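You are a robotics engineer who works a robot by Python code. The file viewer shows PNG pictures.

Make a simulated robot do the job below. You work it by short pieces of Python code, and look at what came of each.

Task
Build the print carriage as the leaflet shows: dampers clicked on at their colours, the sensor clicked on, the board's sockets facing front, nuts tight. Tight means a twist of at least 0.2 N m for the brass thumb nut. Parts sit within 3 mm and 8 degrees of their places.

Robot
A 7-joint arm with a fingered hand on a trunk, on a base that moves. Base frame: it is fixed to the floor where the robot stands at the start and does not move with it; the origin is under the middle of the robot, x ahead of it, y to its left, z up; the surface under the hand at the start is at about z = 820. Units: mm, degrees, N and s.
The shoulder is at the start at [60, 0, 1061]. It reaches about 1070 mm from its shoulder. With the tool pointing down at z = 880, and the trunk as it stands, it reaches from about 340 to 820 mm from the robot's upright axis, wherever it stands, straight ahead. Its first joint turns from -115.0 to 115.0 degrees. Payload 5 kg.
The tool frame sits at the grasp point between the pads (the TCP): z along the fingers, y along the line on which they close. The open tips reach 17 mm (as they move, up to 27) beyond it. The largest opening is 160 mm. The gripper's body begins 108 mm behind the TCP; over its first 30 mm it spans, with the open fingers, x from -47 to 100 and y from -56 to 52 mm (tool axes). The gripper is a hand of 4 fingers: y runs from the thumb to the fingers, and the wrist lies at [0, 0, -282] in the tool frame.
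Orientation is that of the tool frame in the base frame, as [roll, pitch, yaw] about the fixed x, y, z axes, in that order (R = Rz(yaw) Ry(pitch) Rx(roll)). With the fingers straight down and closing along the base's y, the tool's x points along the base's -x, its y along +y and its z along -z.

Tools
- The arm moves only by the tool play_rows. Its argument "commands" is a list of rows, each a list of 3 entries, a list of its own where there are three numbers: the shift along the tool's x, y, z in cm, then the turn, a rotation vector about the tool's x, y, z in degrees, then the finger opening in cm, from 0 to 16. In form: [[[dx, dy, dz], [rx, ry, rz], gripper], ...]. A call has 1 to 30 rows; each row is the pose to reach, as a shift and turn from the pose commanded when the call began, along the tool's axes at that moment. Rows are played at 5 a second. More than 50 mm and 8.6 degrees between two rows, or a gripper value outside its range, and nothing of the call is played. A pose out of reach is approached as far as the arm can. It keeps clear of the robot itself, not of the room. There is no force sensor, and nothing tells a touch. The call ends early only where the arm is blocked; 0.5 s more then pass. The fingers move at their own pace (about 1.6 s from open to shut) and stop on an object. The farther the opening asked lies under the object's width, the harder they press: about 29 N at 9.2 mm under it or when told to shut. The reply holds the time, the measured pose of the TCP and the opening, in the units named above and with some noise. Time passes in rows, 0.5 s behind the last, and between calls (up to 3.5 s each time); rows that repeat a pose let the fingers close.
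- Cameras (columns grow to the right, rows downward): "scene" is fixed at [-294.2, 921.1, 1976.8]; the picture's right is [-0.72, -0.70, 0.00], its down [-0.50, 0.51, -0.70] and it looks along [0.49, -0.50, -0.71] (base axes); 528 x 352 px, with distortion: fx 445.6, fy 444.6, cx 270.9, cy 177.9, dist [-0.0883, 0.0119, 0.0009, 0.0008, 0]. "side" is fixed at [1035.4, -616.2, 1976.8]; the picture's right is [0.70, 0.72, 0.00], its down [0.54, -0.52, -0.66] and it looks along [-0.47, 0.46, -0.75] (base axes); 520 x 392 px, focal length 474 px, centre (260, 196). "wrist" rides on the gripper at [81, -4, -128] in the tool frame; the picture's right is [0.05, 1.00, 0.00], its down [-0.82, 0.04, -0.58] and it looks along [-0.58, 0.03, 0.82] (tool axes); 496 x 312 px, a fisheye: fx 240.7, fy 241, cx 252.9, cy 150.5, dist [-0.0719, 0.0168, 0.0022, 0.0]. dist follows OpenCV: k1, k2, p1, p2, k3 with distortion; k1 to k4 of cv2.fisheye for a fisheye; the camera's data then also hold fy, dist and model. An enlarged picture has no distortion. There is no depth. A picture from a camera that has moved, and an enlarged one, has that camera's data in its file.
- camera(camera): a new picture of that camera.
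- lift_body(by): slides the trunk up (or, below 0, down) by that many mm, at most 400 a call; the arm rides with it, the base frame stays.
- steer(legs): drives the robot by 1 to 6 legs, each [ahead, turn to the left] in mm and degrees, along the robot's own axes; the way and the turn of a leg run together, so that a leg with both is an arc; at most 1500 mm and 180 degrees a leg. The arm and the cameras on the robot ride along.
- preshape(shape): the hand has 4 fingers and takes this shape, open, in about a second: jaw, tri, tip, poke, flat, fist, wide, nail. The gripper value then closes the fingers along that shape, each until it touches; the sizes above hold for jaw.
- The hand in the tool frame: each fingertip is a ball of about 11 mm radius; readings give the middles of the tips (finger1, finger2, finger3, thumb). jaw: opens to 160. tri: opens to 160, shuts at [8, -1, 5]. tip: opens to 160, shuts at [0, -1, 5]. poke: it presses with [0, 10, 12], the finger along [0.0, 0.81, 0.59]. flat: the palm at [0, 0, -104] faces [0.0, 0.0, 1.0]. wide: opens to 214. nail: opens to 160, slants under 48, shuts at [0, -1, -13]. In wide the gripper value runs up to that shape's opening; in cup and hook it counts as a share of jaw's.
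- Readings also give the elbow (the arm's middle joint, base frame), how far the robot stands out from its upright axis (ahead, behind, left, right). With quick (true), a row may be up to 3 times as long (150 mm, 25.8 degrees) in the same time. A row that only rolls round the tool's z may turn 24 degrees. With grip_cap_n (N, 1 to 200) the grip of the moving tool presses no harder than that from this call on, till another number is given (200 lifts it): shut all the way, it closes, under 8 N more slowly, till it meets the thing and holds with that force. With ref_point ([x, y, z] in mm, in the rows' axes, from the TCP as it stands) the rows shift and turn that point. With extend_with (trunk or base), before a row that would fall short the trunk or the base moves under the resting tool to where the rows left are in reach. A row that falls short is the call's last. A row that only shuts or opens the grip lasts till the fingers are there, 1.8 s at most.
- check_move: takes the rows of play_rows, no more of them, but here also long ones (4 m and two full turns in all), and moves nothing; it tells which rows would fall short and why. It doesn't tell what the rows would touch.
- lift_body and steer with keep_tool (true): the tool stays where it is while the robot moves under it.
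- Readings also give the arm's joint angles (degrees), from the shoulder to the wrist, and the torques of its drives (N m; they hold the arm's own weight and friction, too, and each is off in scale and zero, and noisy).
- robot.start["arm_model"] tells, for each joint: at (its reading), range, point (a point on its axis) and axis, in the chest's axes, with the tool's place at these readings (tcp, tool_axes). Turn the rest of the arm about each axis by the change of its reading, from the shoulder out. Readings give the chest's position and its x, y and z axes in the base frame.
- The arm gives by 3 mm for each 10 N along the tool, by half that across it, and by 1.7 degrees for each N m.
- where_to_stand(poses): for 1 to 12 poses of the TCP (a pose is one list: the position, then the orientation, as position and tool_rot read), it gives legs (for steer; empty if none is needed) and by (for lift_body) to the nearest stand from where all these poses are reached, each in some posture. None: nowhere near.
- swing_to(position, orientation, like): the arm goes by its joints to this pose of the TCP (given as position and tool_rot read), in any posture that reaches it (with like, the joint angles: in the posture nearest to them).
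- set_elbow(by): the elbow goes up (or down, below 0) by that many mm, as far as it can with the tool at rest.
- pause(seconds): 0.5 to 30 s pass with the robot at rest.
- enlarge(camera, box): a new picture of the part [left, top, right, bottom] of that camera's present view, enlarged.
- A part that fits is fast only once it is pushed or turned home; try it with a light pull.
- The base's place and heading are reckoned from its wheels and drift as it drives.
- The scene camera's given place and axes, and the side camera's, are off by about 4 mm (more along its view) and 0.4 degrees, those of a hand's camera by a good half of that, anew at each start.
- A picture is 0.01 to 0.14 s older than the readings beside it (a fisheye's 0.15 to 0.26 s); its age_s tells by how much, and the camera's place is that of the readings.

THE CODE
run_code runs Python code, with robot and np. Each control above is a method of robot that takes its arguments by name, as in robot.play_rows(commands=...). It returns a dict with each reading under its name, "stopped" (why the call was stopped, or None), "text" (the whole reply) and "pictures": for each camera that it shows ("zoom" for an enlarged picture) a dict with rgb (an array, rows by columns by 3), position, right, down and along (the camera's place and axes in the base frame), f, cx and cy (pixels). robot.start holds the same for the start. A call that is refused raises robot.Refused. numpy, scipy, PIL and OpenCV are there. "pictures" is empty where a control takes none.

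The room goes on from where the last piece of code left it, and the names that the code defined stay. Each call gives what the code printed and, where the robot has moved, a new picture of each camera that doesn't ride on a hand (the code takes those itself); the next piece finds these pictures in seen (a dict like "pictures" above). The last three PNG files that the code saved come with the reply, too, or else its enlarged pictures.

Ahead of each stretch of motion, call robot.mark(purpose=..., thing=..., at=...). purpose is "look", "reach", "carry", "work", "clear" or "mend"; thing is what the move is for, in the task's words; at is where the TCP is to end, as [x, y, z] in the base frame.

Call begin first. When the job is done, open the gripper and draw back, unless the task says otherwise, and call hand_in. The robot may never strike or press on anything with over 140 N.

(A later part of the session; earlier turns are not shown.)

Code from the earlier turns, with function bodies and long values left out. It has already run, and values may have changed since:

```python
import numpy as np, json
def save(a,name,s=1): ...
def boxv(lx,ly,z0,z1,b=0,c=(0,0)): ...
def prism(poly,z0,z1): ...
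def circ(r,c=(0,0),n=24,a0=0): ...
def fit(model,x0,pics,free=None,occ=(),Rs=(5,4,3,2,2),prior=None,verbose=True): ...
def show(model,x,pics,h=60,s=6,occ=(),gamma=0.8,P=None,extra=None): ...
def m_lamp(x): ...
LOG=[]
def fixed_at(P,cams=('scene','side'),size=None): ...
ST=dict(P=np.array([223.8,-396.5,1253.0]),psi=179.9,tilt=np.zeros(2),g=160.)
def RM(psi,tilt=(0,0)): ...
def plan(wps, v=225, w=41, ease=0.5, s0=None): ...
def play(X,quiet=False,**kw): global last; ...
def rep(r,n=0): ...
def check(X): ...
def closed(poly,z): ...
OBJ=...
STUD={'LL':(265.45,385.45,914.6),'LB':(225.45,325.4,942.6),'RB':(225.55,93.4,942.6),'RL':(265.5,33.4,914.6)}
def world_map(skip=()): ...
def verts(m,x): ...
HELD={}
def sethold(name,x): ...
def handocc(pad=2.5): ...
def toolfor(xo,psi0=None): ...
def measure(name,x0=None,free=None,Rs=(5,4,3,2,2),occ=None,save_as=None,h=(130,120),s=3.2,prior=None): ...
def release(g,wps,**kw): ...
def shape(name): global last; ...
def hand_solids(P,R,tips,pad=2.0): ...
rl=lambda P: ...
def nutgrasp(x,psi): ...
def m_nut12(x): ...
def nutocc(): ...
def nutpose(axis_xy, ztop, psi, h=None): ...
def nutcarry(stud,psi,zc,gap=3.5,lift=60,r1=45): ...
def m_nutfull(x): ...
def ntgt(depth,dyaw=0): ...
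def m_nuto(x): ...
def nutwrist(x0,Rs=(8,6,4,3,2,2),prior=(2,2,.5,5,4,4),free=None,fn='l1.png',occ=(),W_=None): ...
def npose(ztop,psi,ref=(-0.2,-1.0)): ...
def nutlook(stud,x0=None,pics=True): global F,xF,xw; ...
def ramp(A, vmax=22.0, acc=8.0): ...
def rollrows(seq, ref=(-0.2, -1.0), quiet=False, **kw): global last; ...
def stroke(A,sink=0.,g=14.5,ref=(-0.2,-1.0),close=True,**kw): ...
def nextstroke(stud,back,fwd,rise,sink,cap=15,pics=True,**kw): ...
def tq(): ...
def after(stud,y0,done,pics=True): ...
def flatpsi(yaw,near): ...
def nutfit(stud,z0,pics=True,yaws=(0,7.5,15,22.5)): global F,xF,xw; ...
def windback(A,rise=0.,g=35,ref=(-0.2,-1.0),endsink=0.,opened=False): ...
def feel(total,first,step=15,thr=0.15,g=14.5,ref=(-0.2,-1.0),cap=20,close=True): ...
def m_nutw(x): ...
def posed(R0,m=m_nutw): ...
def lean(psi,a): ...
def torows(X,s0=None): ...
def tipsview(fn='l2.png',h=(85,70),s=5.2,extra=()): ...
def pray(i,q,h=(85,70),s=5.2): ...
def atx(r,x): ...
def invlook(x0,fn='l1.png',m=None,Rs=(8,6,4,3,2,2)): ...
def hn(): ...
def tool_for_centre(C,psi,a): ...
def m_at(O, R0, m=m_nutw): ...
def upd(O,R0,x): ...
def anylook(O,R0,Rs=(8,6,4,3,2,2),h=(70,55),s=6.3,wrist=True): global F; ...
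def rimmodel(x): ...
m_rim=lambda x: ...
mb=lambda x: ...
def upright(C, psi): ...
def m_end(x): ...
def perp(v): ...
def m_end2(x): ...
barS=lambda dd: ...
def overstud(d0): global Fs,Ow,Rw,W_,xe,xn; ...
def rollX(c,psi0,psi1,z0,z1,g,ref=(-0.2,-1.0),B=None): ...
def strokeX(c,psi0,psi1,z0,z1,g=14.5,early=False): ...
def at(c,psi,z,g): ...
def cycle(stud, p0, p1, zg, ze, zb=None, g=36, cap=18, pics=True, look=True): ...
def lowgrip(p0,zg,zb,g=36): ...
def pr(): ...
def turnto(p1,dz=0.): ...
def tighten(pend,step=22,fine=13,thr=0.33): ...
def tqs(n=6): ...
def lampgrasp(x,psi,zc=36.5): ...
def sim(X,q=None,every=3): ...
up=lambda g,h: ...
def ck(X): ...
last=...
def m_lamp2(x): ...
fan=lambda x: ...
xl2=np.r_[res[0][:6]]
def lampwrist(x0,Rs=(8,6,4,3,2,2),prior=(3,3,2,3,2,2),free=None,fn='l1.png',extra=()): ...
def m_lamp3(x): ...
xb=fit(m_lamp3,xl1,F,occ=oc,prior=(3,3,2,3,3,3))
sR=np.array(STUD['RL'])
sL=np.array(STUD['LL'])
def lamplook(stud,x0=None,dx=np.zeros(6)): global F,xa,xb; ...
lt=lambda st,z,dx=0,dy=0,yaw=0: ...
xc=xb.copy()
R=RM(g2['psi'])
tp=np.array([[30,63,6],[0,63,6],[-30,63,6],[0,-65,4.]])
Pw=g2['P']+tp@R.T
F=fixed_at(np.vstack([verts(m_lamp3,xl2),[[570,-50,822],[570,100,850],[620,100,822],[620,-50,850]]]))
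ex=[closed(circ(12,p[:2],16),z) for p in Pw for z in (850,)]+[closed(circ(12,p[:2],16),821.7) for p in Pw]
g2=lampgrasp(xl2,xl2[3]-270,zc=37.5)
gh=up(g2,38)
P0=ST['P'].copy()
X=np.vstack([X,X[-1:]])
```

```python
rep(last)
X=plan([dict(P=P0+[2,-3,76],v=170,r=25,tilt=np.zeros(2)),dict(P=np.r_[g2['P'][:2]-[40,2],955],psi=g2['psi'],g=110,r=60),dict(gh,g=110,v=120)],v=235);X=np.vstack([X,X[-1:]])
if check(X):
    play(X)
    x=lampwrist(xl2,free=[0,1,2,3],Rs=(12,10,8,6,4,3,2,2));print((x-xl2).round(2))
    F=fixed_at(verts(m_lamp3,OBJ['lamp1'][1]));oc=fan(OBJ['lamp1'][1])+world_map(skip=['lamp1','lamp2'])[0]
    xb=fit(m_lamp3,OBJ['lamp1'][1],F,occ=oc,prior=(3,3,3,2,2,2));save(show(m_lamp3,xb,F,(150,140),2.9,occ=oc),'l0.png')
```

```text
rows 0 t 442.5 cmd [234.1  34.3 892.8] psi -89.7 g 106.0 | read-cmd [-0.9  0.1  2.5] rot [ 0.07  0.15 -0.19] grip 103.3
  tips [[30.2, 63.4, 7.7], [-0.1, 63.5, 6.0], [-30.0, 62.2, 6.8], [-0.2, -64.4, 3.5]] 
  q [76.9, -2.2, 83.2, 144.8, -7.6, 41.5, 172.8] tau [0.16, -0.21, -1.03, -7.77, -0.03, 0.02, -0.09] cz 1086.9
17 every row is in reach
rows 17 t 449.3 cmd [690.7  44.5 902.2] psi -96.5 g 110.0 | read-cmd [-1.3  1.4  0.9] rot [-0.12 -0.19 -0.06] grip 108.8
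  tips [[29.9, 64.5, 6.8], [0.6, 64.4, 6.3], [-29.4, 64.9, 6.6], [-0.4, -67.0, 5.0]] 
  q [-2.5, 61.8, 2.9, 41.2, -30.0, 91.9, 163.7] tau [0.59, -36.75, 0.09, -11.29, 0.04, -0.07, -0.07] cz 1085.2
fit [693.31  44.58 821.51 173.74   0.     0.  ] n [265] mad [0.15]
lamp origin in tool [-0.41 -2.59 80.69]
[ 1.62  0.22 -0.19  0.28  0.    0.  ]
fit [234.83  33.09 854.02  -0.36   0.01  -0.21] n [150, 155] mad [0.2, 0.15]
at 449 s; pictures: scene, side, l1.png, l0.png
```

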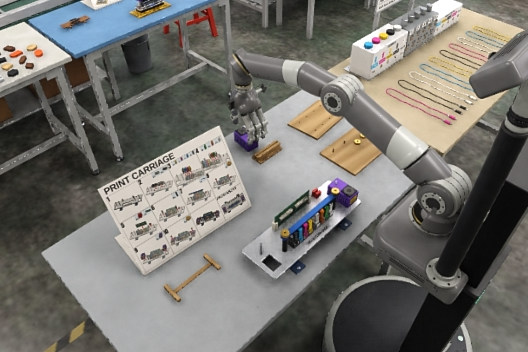

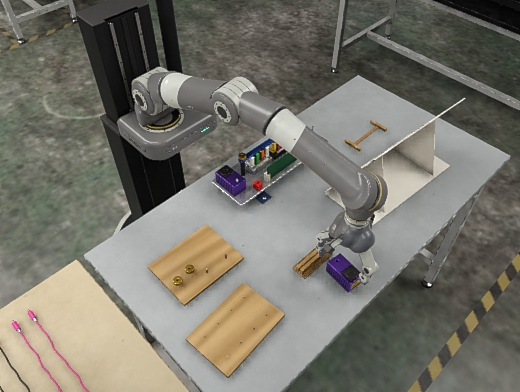

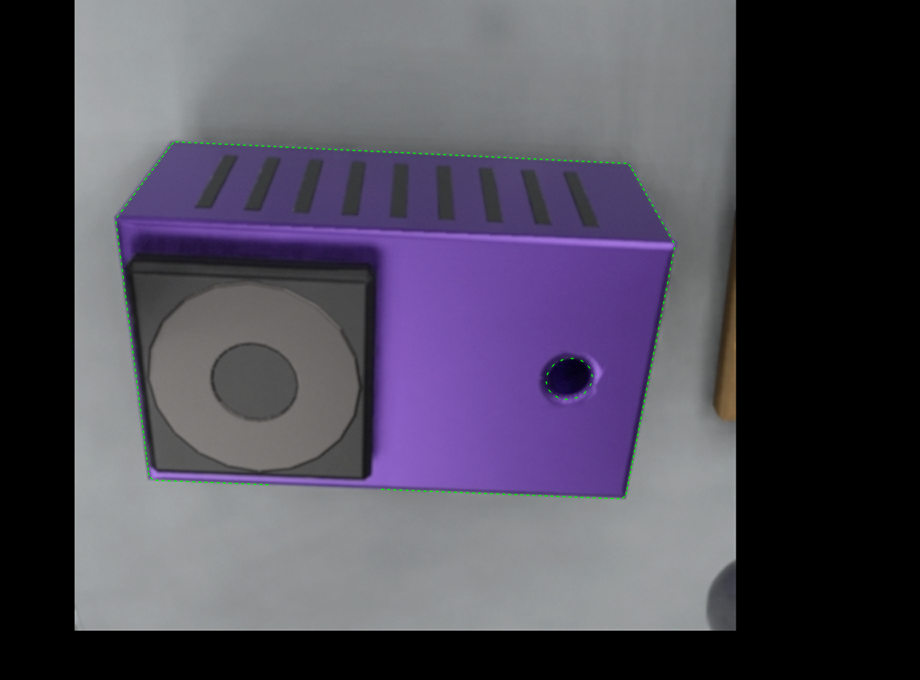

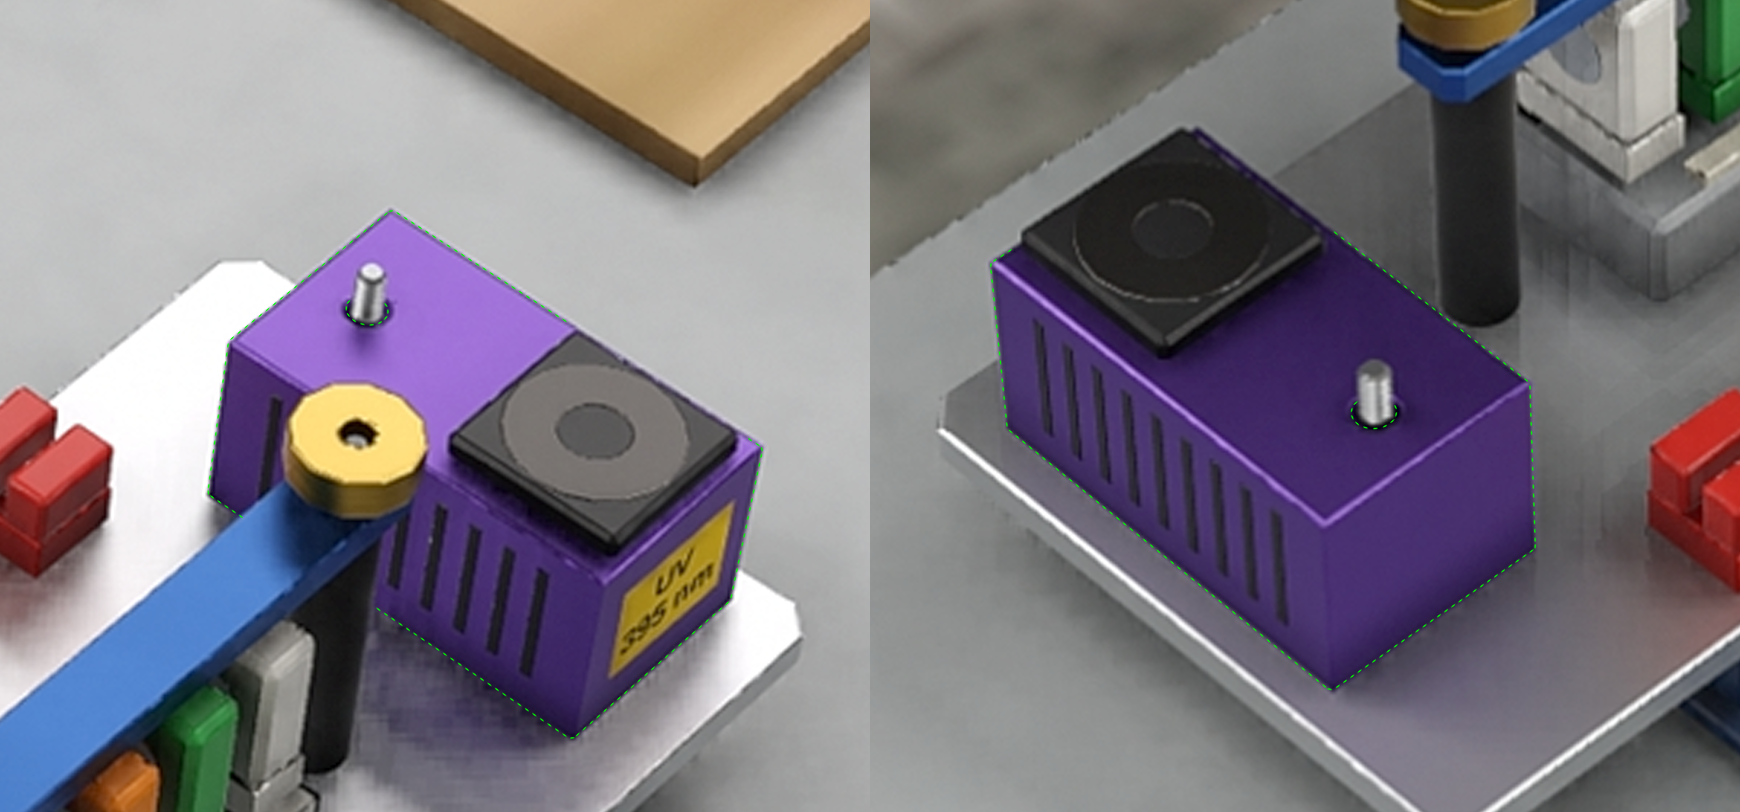

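```python
OBJ['lamp1']=(m_lamp,np.r_[234.83,33.09,854.0,-0.36,0,0])
g=lampgrasp(x,x[3]-270,zc=37.5)
X=plan([dict(g,g=103)],v=90);X=np.vstack([X,np.r_[X[-1,:6],80]]);print(X.round(1))
play(X)
xa=lampwrist(x,prior=(3,3,2,3,3,3));print((xa-x).round(2))
F=fixed_at(verts(m_lamp3,xl2));oc=handocc(3)+fan(xl2);xb=fit(m_lamp3,xl2,F,occ=oc,prior=(3,3,2,3,3,3));save(show(m_lamp3,xb,F,(150,130),2.9,occ=oc),'l0.png')
```

```text
[[690.8  44.5 899.1 -96.5   0.    0.  109.4]
 [691.2  44.5 890.  -96.4   0.    0.  107.8]
 [691.8  44.6 876.2 -96.3   0.    0.  105.2]
 [692.2  44.7 867.1 -96.3   0.    0.  103.6]
 [692.3  44.7 864.  -96.3   0.    0.  103. ]
 [692.3  44.7 864.  -96.3   0.    0.   80. ]]
rows 6 t 451.8 cmd [692.3  44.7 864. ] psi -96.3 g 80.0 | read-cmd [-1.1  0.7  0.3] rot [ 0.1  -0.01 -0.04] grip 84.1
  tips [[29.7, 51.1, 5.0], [0.2, 52.5, 6.0], [-29.7, 51.8, 6.2], [0.9, -54.2, 3.3]] 
  q [-2.4, 64.2, 3.0, 42.2, -28.5, 87.5, 165.1] tau [0.47, -36.74, -0.29, -12.21, 0.0, -0.02, -0.07] cz 1085.2
fit [693.66  44.71 821.07 173.66  -0.08   0.45] n [197] mad [0.11]
lamp origin in tool [-0.17 -1.33 42.94]
[ 0.35  0.14 -0.44 -0.08 -0.08  0.45]
fit [692.19  44.68 821.54 173.6    0.51  -0.02] n [81, 113] mad [0.1, 0.06]
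at 452 s; pictures: scene, side, l1.png, l0.png
```

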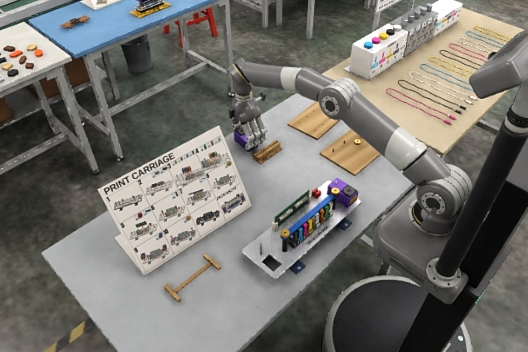

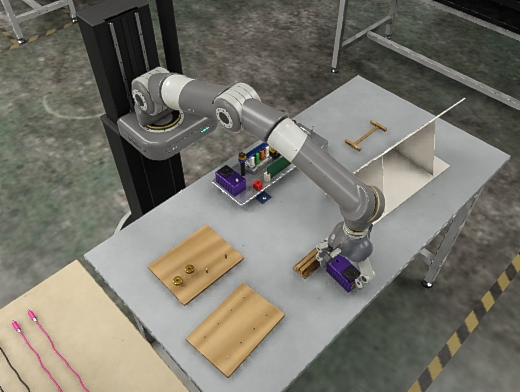

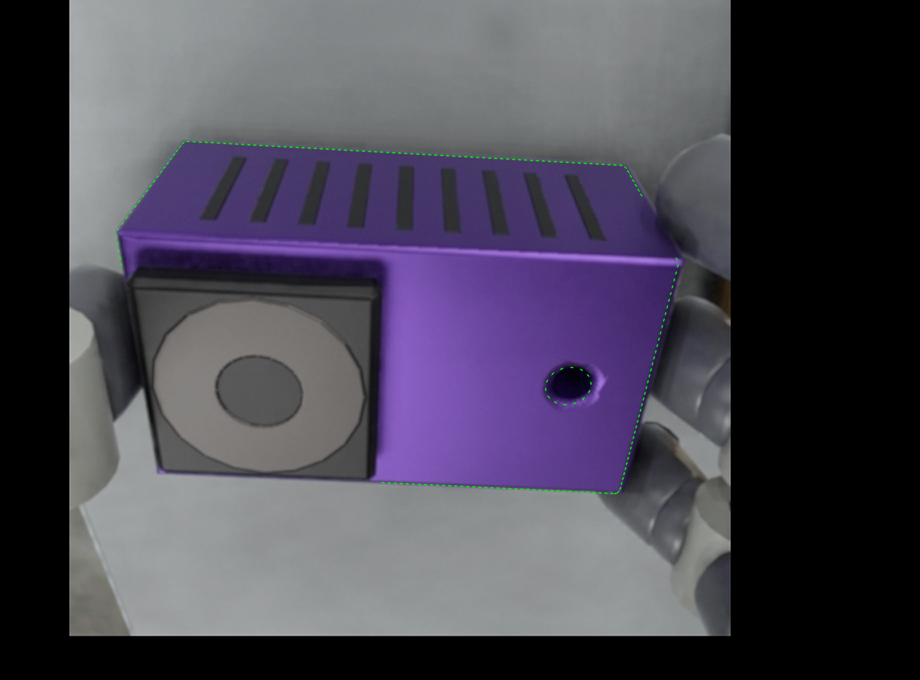

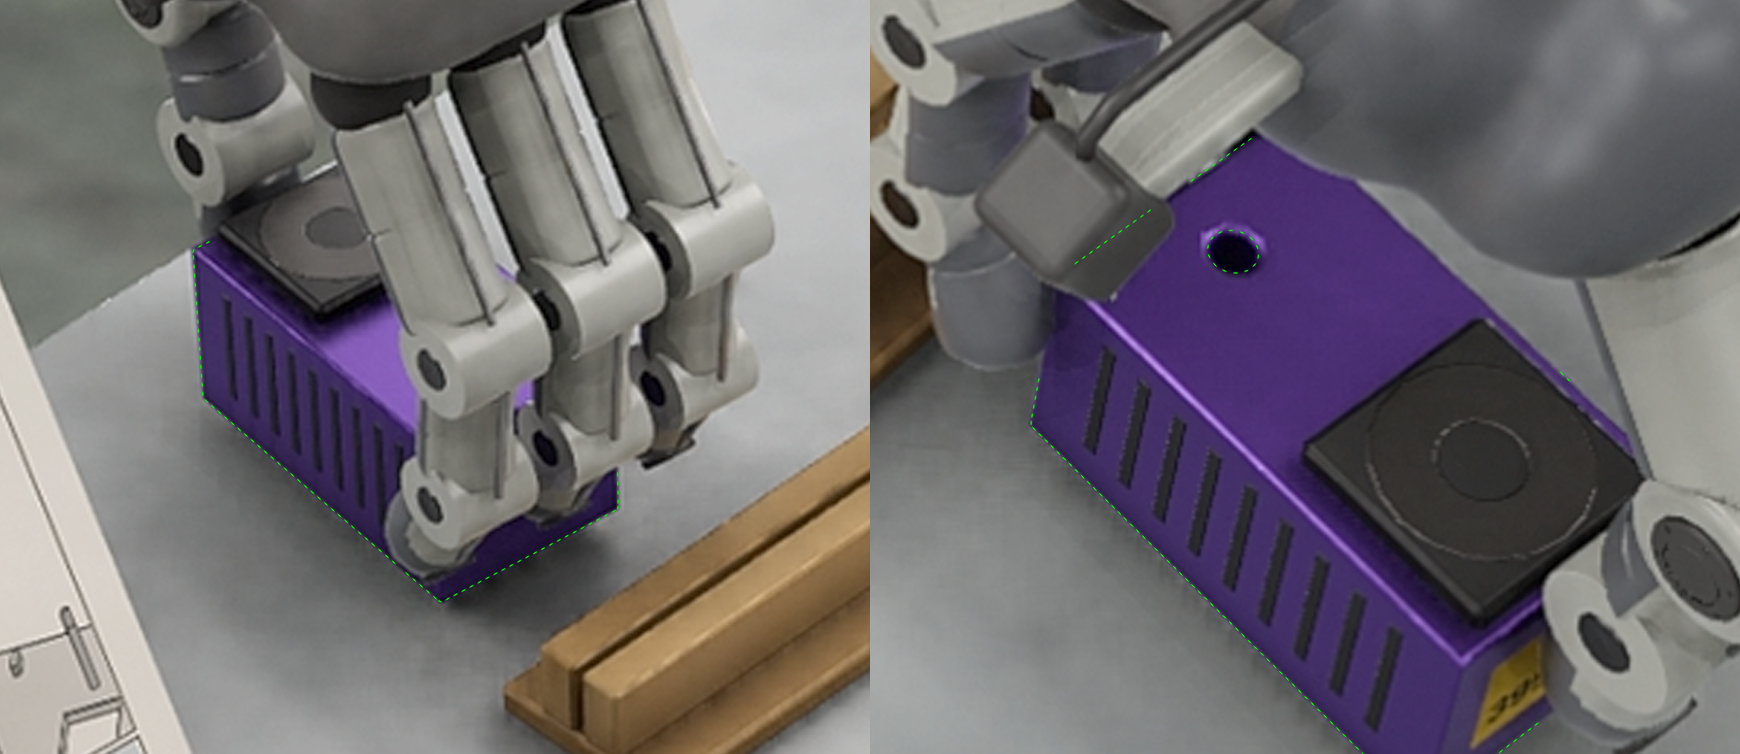

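```python
xh=xa.copy();xh[4:6]=[0.0,0.2];sethold('lamp2',xh)
gh=toolfor(np.r_[sL[0]-31+1.0,sL[1],914.0,360,0,0],psi0=90);print(gh)
P0=ST['P'].copy();p0=ST['psi']
X=plan([dict(P=P0+[0,0,45],v=140,r=28),dict(P=[470,110,990],psi=p0+80,r=110),dict(gh,P=[290,355,1000],psi=gh['psi']-22,r=35),dict(gh,P=np.r_[gh['P'][:2]+[3,-1],980],psi=gh['psi']-1,r=14),dict(gh,v=60)],v=225)
X=np.vstack([X,X[-1:]])
from scipy.spatial import cKDTree
def dense(V,n=6):
    V=np.asarray(V);return np.vstack([V[i]+(V[j]-V[i])*t for i in range(len(V)) for j in range(i) for t in np.linspace(0,1,n)])
obst={'LBnut':dense(prism(circ(13,STUD['LB'][:2],8),932,945.6)),'board':dense([[301,125,921],[301,295,921]],60),'leaf':dense([[445,254,822],[596,242,1085],[629,658,1085],[478,670,822]],80),'stud':dense([sL,sL-[0,0,50]],30)}
Vl=dense(boxv(90.3,50.7,5,49.5,0)[::3],9);Vl=np.vstack([Vl,dense(boxv(50,36,0,5,0,c=(-12,0))[::3],7)])
mins={k:[] for k in obst}
for x in X:
    R=RM(x[3],x[4:6]);L=(Vl@HELD['R'].T+HELD['t'])@R.T+x[:3];Hs=np.vstack(hand_solids(x[:3],R,last['fingertips'],0)+[x[:3]+np.array([[100,20,-110],[100,-25,-110],[100,20,-150],[100,-25,-150.]])@R.T]);T=cKDTree(np.vstack([L,Hs]))
    for k in obst: mins[k].append(T.query(obst[k])[0].min())
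print({k:round(min(v),1) for k,v in mins.items()});print(X.round(0)[:,:4].tolist())
if min(min(v) for k,v in mins.items() if k!='stud')>15 and check(X):
    robot.mark(purpose='carry',thing='UV lamp',at=rl(gh['P']-[0,0,60]));play(X);lamplook('LL')
```

```text
{'P': array([236.93207525, 385.64113823, 956.93924892]), 'psi': np.float64(90.08096077675395), 'tilt': array([-0.02207872,  0.19877759])}
{'LBnut': np.float64(16.8), 'board': np.float64(34.7), 'leaf': np.float64(60.1), 'stud': np.float64(15.3)}
[[692.0, 45.0, 869.0, -96.0], [692.0, 45.0, 886.0, -96.0], [679.0, 49.0, 912.0, -91.0], [656.0, 55.0, 922.0, -83.0], [634.0, 62.0, 930.0, -75.0], [611.0, 68.0, 938.0, -67.0], [589.0, 75.0, 947.0, -59.0], [567.0, 82.0, 955.0, -51.0], [544.0, 89.0, 963.0, -43.0], [523.0, 99.0, 970.0, -35.0], [502.0, 110.0, 976.0, -27.0], [482.0, 123.0, 981.0, -19.0], [462.0, 138.0, 986.0, -11.0], [443.0, 155.0, 989.0, -3.0], [424.0, 175.0, 992.0, 5.0], [406.0, 196.0, 994.0, 14.0], [389.0, 220.0, 994.0, 22.0], [372.0, 243.0, 995.0, 30.0], [355.0, 267.0, 996.0, 38.0], [338.0, 290.0, 997.0, 46.0], [320.0, 314.0, 998.0, 54.0], [303.0, 337.0, 999.0, 62.0], [285.0, 355.0, 996.0, 70.0], [266.0, 369.0, 991.0, 78.0], [247.0, 380.0, 982.0, 86.0], [238.0, 385.0, 966.0, 90.0], [237.0, 386.0, 959.0, 90.0], [237.0, 386.0, 957.0, 90.0], [237.0, 386.0, 957.0, 90.0]]
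29 every row is in reach
rows 29 t 457.7 cmd [236.9 385.6 956.9] psi 90.1 g 80.0 | read-cmd [-1.2  1.1  0.9] rot [ 0.02  0.1  -0.08] grip 83.3
  tips [[29.7, 51.1, 5.0], [0.4, 52.8, 7.4], [-30.2, 50.1, 7.2], [0.9, -54.2, 3.3]] 
  q [-10.1, 24.3, 51.0, 110.1, -40.2, 66.1, 53.3] tau [0.42, -19.03, 4.38, -10.44, 0.03, -0.14, -0.03] cz 1085.2
fit [235.13 386.24 914.85 359.98   0.17   0.78] n [199] mad [0.22]
lamp origin in tool [ 0.62 -1.65 42.09]
fit [233.6  386.74 916.15 359.7    0.34   0.33] n [123, 71] mad [0.23, 0.11]
hole bottom - stud [-0.82  1.1   6.57] hole top - stud [-0.57  0.84 50.87] fixed - wrist [-1.53  0.5   1.29 -0.28  0.17 -0.45]
at 458 s; pictures: scene, side, l1.png, l0.png
```

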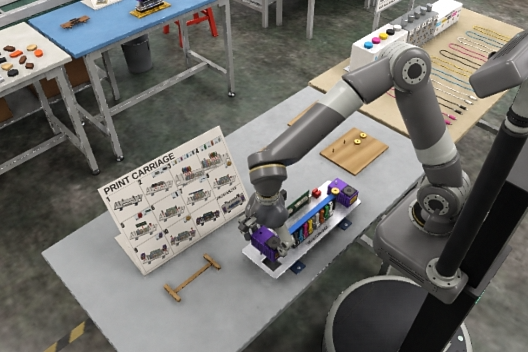

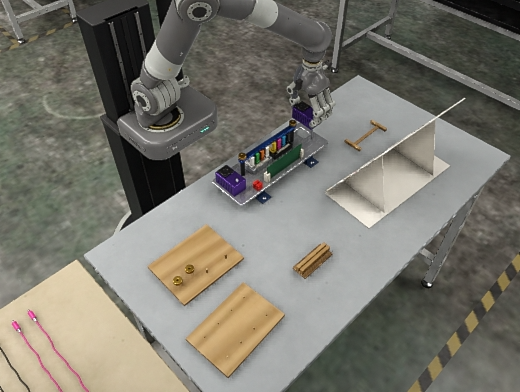

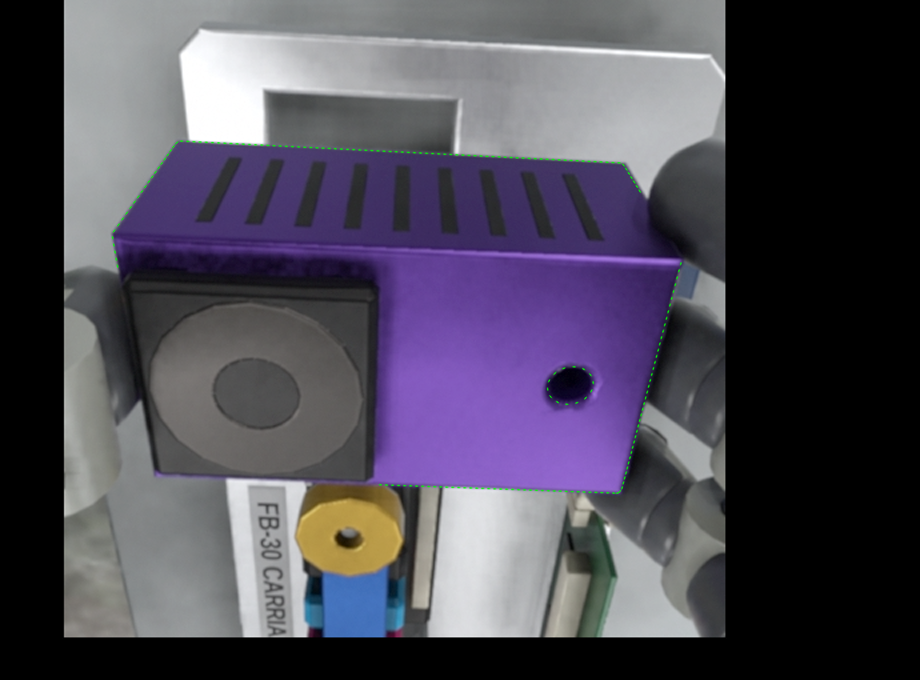

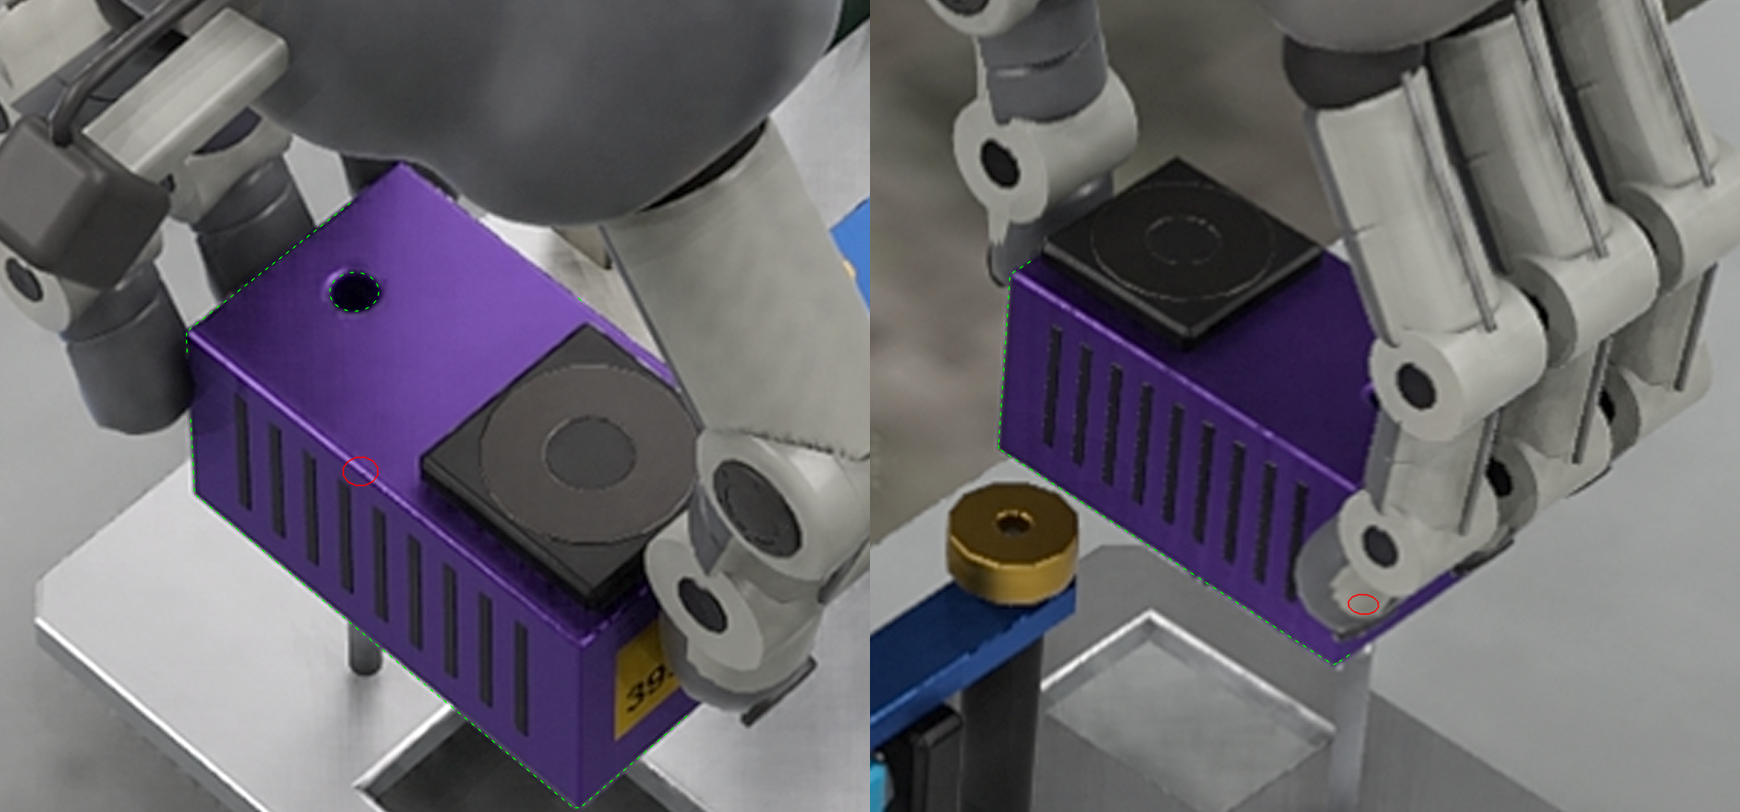

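```python
xc=xb.copy();xc[3]-=360;xc[3]=(xc[3]+xa[3]-360)/2;xc[4:6]=[0.25,0.45];sethold('lamp2',xc)
X=plan([dict(lt(sL,912.0),v=22),dict(lt(sL,900.0),v=30)],ease=0.25);X=np.vstack([X,X[-1:]]);print(X.round(2))
if check(X):
    play(X);lamplook('LL')
    e=np.array(last['position'])-ST['P']
    if abs(xb[2]-900)<1.6 and e[2]<2.6:
        xc=xb.copy();xc[4:6]=(xb[4:6]+xa[4:6])/2*0.7;xc[3]=(xa[3]+xb[3])/2;sethold('lamp2',xc)
        X=plan([dict(lt(sL,880.0),v=50),dict(lt(sL,862.0),v=45),dict(lt(sL,853.3),v=25)],ease=0.25);X=np.vstack([X,X[-1:]]);print(X[-1].round(2))
        play(X);lamplook('LL')
```

```text
[[237.09 385.32 955.73  90.13  -0.1    0.07  80.  ]
 [237.47 384.53 952.29  90.24  -0.27  -0.25  80.  ]
 [237.47 384.53 947.22  90.24  -0.27  -0.25  80.  ]
 [237.47 384.53 942.54  90.24  -0.27  -0.25  80.  ]
 [237.47 384.53 940.82  90.24  -0.27  -0.25  80.  ]
 [237.47 384.53 940.82  90.24  -0.27  -0.25  80.  ]]
6 every row is in reach
rows 6 t 459.1 cmd [237.5 384.5 940.8] psi 90.2 g 80.0 | read-cmd [-2.3  0.9  1.5] rot [ 0.27 -0.05  0.16] grip 83.3
  tips [[29.7, 51.1, 5.0], [0.4, 52.8, 7.4], [-30.2, 50.1, 7.2], [0.9, -54.2, 3.3]] 
  q [-11.2, 25.3, 49.9, 111.5, -41.3, 63.3, 55.3] tau [0.69, -19.3, 4.54, -10.08, -0.02, -0.16, -0.08] cz 1085.2
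fit [235.99 384.91 898.76   0.11  -0.08   0.49] n [194] mad [0.22]
lamp origin in tool [ 0.59 -1.66 42.05]
fit [234.49 385.02 899.55   0.24  -0.04  -0.54] n [121, 56] mad [0.24, 0.1]
hole bottom - stud [-0.01 -0.29 -9.56] hole top - stud [-0.43 -0.26 34.74] fixed - wrist [-1.5   0.11  0.79  0.13  0.04 -1.03]
[237.44 384.92 894.57  90.06  -0.23  -0.24  80.  ]
rows 8 t 460.8 cmd [237.4 384.9 894.6] psi 90.1 g 80.0 | read-cmd [0.1 1.1 1.1] rot [0.23 0.04 0.34] grip 83.4
  tips [[29.7, 51.1, 5.0], [0.0, 54.0, 5.9], [-30.2, 50.7, 6.3], [0.7, -56.4, 4.4]] 
  q [-14.2, 29.5, 46.4, 113.3, -43.8, 57.3, 60.5] tau [0.76, -20.84, 4.93, -9.78, -0.15, -0.18, -0.13] cz 1085.2
fit [235.79 384.99 852.57  -0.11  -0.48   0.29] n [193] mad [0.16]
lamp origin in tool [ 0.23 -1.82 42.  ]
fit [234.35 386.13 854.52   0.42   1.66  -0.26] n [111, 40] mad [0.13, 0.12]
hole bottom - stud [ -0.13   0.76 -54.73] hole top - stud [ -0.33  -0.53 -10.45] fixed - wrist [-1.45  1.15  1.96  0.53  2.15 -0.55]
at 461 s; pictures: scene, side, l1.png, l0.png
```

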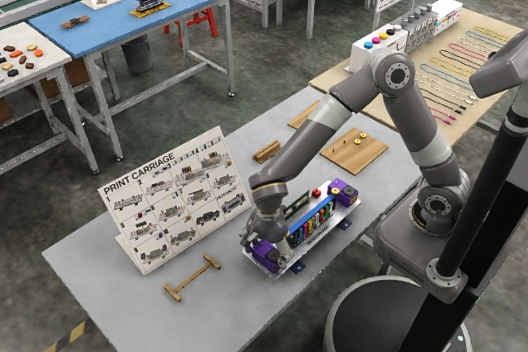

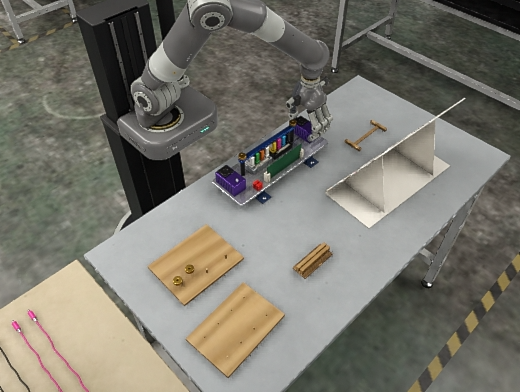

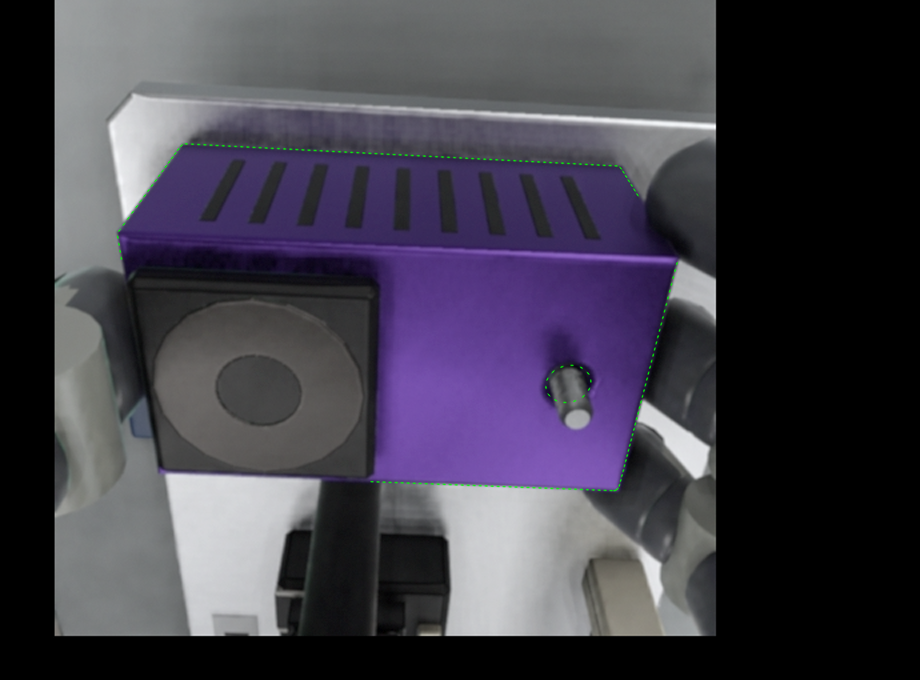

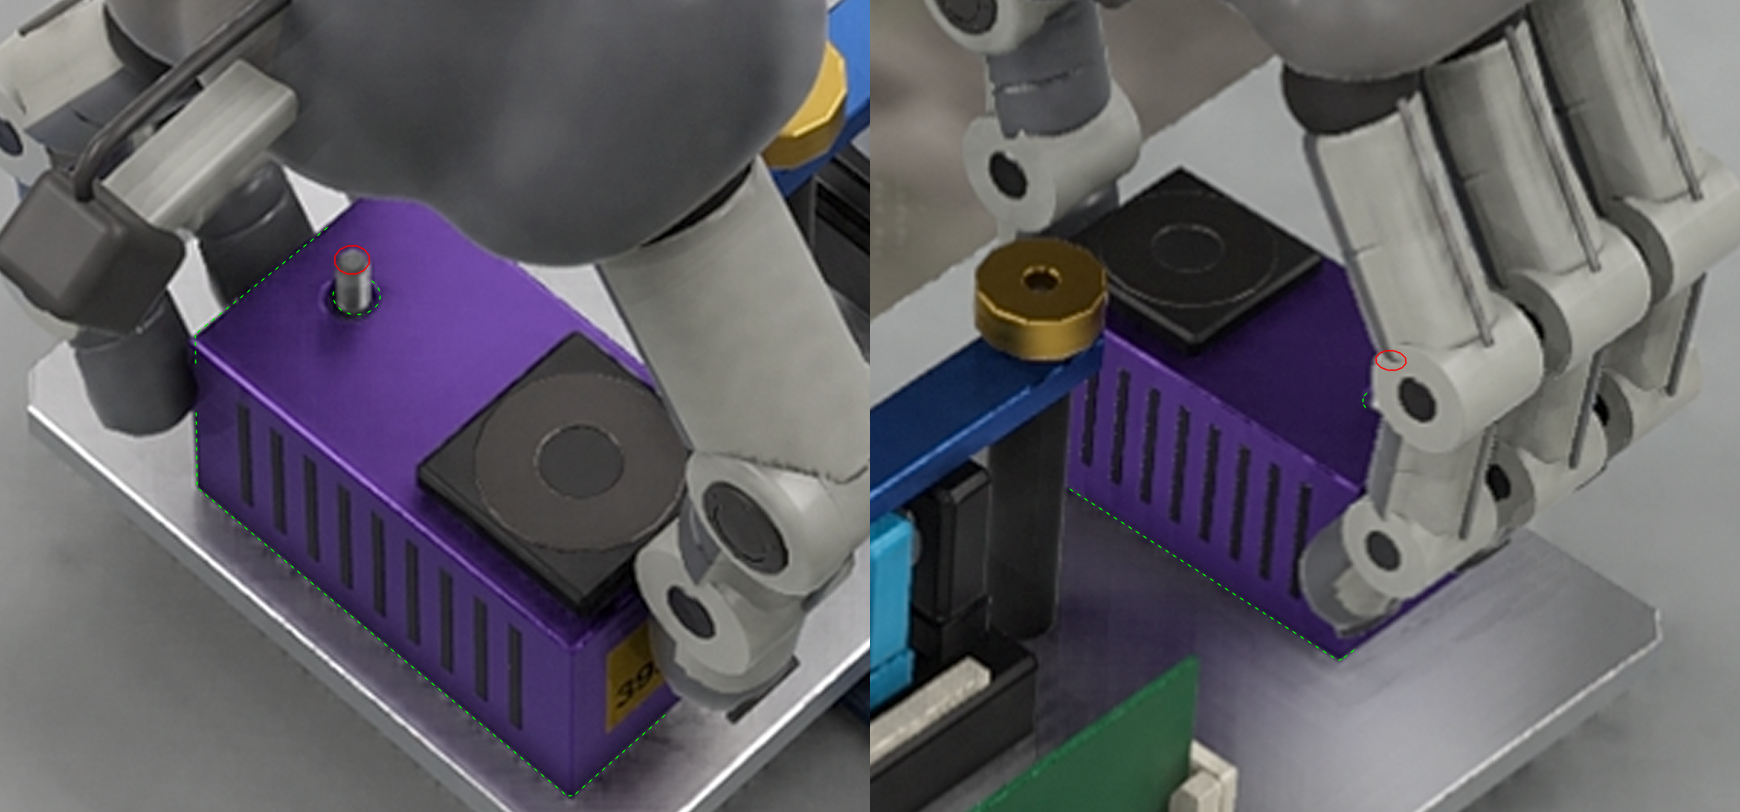

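```python
for st,r in LOG:
    if isinstance(st,dict) and 'P' in st and r.get('shape') in('nail','tip') and (r['clock']>312 and r['clock']<354 or 225<r['clock']<247):
        print(r['clock'],r['shape'],st['P'].round(1),round(st['psi']),st['tilt'].round(0),st['g'],(np.array(r['position'])-st['P']).round(1),r['fingertips'][1],r['fingertips'][3],r['grip_width'])
import os,glob
fs=sorted(glob.glob('*.png'),key=os.path.getmtime);print(len(fs),os.getcwd(),fs[-5:])
```

```text
239.7 tip [ 357.8 -159.   901.2] 180 [0. 0.] 160.0 [-0.3  0.5  1.6] [0.3, 89.3, 7.0] [0.1, -87.9, 5.9] 159.3
242.6 tip [ 358.  -159.5  846.1] 183 [0. 0.] 36.0 [-0.4  0.   1.7] [-0.2, 12.6, 1.9] [0.4, -30.1, 2.8] 31.5
243.6 tip [ 358.  -159.5  846.1] 183 [0. 0.] 14.5 [-0.   0.2  1.3] [-0.4, 19.5, 5.5] [-0.5, -22.3, 4.0] 21.0
312.4 tip [227.4  94.2 948.4] 96 [0. 0.] 36.0 [0.2 1.6 1.2] [0.2, 29.8, 7.4] [0.5, -30.9, 4.3] 35.3
316.8 tip [ 321.3 -282.   848.6] 210 [0. 0.] 36.0 [ 0.7 -0.3  1.6] [0.2, 29.8, 7.4] [0.5, -30.9, 4.3] 35.0
318.3 tip [ 321.3 -282.   847.9] 210 [0. 0.] 14.5 [0.1 1.1 5.3] [0.2, 6.7, -1.7] [0.0, -17.9, 1.6] 21.8
323.3 tip [225.3 324.  964.4] 312 [0. 0.] 14.5 [-0.4  1.   0.4] [0.0, 16.7, 6.2] [-0.5, -20.0, 3.5] 14.0
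328.6 tip [ 335.2 -131.8  885. ] 126 [0. 0.] 110.0 [0.5 1.1 1.2] [0.5, 65.4, 6.4] [-0.1, -67.3, 3.6] 107.8
329.5 nail [ 335.2 -131.8  885. ] 126 [0. 0.] 160.0 [0.6 0.7 1.4] [0.1, 90.6, 7.7] [0.3, -90.2, 5.0] 160.1
333.2 nail [ 335.2 -131.8  866. ] 126 [0. 0.] 36.0 [-0.9  0.8  2.3] [-0.7, 28.7, -11.9] [-0.1, -30.3, -13.4] 34.2
334.6 nail [ 335.  -132.9  831. ] 127 [0. 0.] 36.0 [0.8 1.6 0.9] [-0.1, 29.0, -12.3] [-0.3, -31.1, -13.8] 34.6
335.4 nail [ 335.  -132.9  828.2] 127 [0. 0.] 36.0 [0.6 1.5 0.5] [-0.1, 29.0, -12.3] [-0.3, -31.1, -13.8] 34.6
336.9 nail [ 335.  -132.9  828.2] 127 [0. 0.] 0.0 [0.5 1.3 0.8] [-0.1, 19.5, -11.9] [-0.5, -24.5, -14.3] 20.9
338.2 nail [ 335.  -132.9  848.2] 127 [0. 0.] 0.0 [0.7 1.  2.2] [0.4, 19.3, -12.3] [-0.1, -22.8, -14.0] 18.2
344.8 nail [445.2 145.6 892.7] 96 [81.  8.] 0.0 [0.9 0.2 1.1] [0.4, 19.3, -12.3] [-0.1, -22.8, -14.0] 18.2
346.7 nail [445.1 146.8 880.4] 96 [86.  9.] 0.0 [0.5 0.5 2.2] [0.4, 19.3, -12.3] [-0.1, -22.8, -14.0] 17.5
348.4 nail [445.1 146.8 880.4] 96 [86.  9.] 31.0 [0.2 0.6 2.2] [0.1, 27.5, -12.0] [0.2, -28.4, -13.5] 33.4
352.6 nail [449. 150. 945.] 82 [-33.   5.] 100.0 [-1.  -0.8  1.5] [0.1, 59.9, 7.2] [-0.2, -62.1, 3.2] 98.5
353.5 tip [449. 150. 945.] 82 [-33.   5.] 160.0 [-1.1 -0.4  1.2] [-0.2, 90.9, 7.0] [-0.8, -91.6, 4.9] 159.7
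3 /workdir/runs/start0 ['l2.png', 'l1.png', 'l0.png']
at 461 s; pictures: none, as the robot has not moved
```

```python
robot.mark(purpose='clear',thing='UV lamp',at=rl(ST['P']+[0,0,60]))
shape('tip')
last=robot.lift_body(by=60);ST['P'][2]+=60;rep(last)
x0=np.r_[234.5,385.45,854,0,0,0]
F=fixed_at(verts(m_lamp3,x0));oc=fan(x0)+handocc(3)+world_map(skip=['lamp1','lamp2'])[0]
xb=fit(m_lamp3,x0,F,occ=oc,prior=(3,3,3,2,2,2));save(show(m_lamp3,xb,F,(150,140),2.9,occ=oc),'l0.png')
OBJ['lamp2']=(m_lamp,np.r_[xb[:4],0,0])
for n in('nutB','nutC'): print(n,OBJ[n][1])
xB=measure('nutB',save_as='l1.png',free=[0,1,2,3],h=(120,100),s=3.5);xC=measure('nutC',free=[0,1,2,3])
```

```text
rows 0 t 461.7 cmd [237.4 384.9 894.6] psi 90.1 g 160.0 | read-cmd [0.4 0.8 1.2] rot [ 0.23 -0.06  0.34] grip 158.9
  tips [[29.9, 121.8, -12.4], [0.5, 87.6, 6.8], [-29.6, 121.1, -12.2], [0.0, -89.0, 5.5]] 
  q [-14.2, 29.4, 46.4, 113.3, -43.8, 57.2, 60.5] tau [0.14, -19.74, 4.52, -8.56, -0.14, -0.12, -0.07] cz 1085.2
rows 0 t 463.0 cmd [237.4 384.9 954.6] psi 90.1 g 160.0 | read-cmd [-0.3  0.1  0.2] rot [ 0.23 -0.06  0.34] grip 159.2
  tips [[29.4, 122.4, -14.1], [-0.4, 89.6, 5.9], [-29.7, 124.0, -14.8], [-0.3, -93.2, 3.8]] 
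  q [-13.5, 29.8, 47.3, 113.4, -44.6, 57.4, 61.0] tau [0.92, -19.81, 4.85, -8.97, -0.02, -0.02, -0.15] cz 1146.8
fit [234.79 385.56 854.01   0.49  -0.45  -0.19] n [206, 114] mad [0.1, 0.19]
nutB [ 378.08746031 -253.8773847   844.35965224  -10.88649592    0.            0.        ]
nutC [ 384.83812169 -300.92136909  844.28622857   -8.70320865    0.            0.        ]
fit [ 378.31 -253.81  844.45  -10.83    0.      0.  ] n [46, 66] mad [0.15, 0.39]
fit [ 385.08 -300.86  844.53   -6.73    0.      0.  ] n [46, 65] mad [0.2, 0.3]
at 463 s; pictures: scene, side, l0.png, l1.png
```

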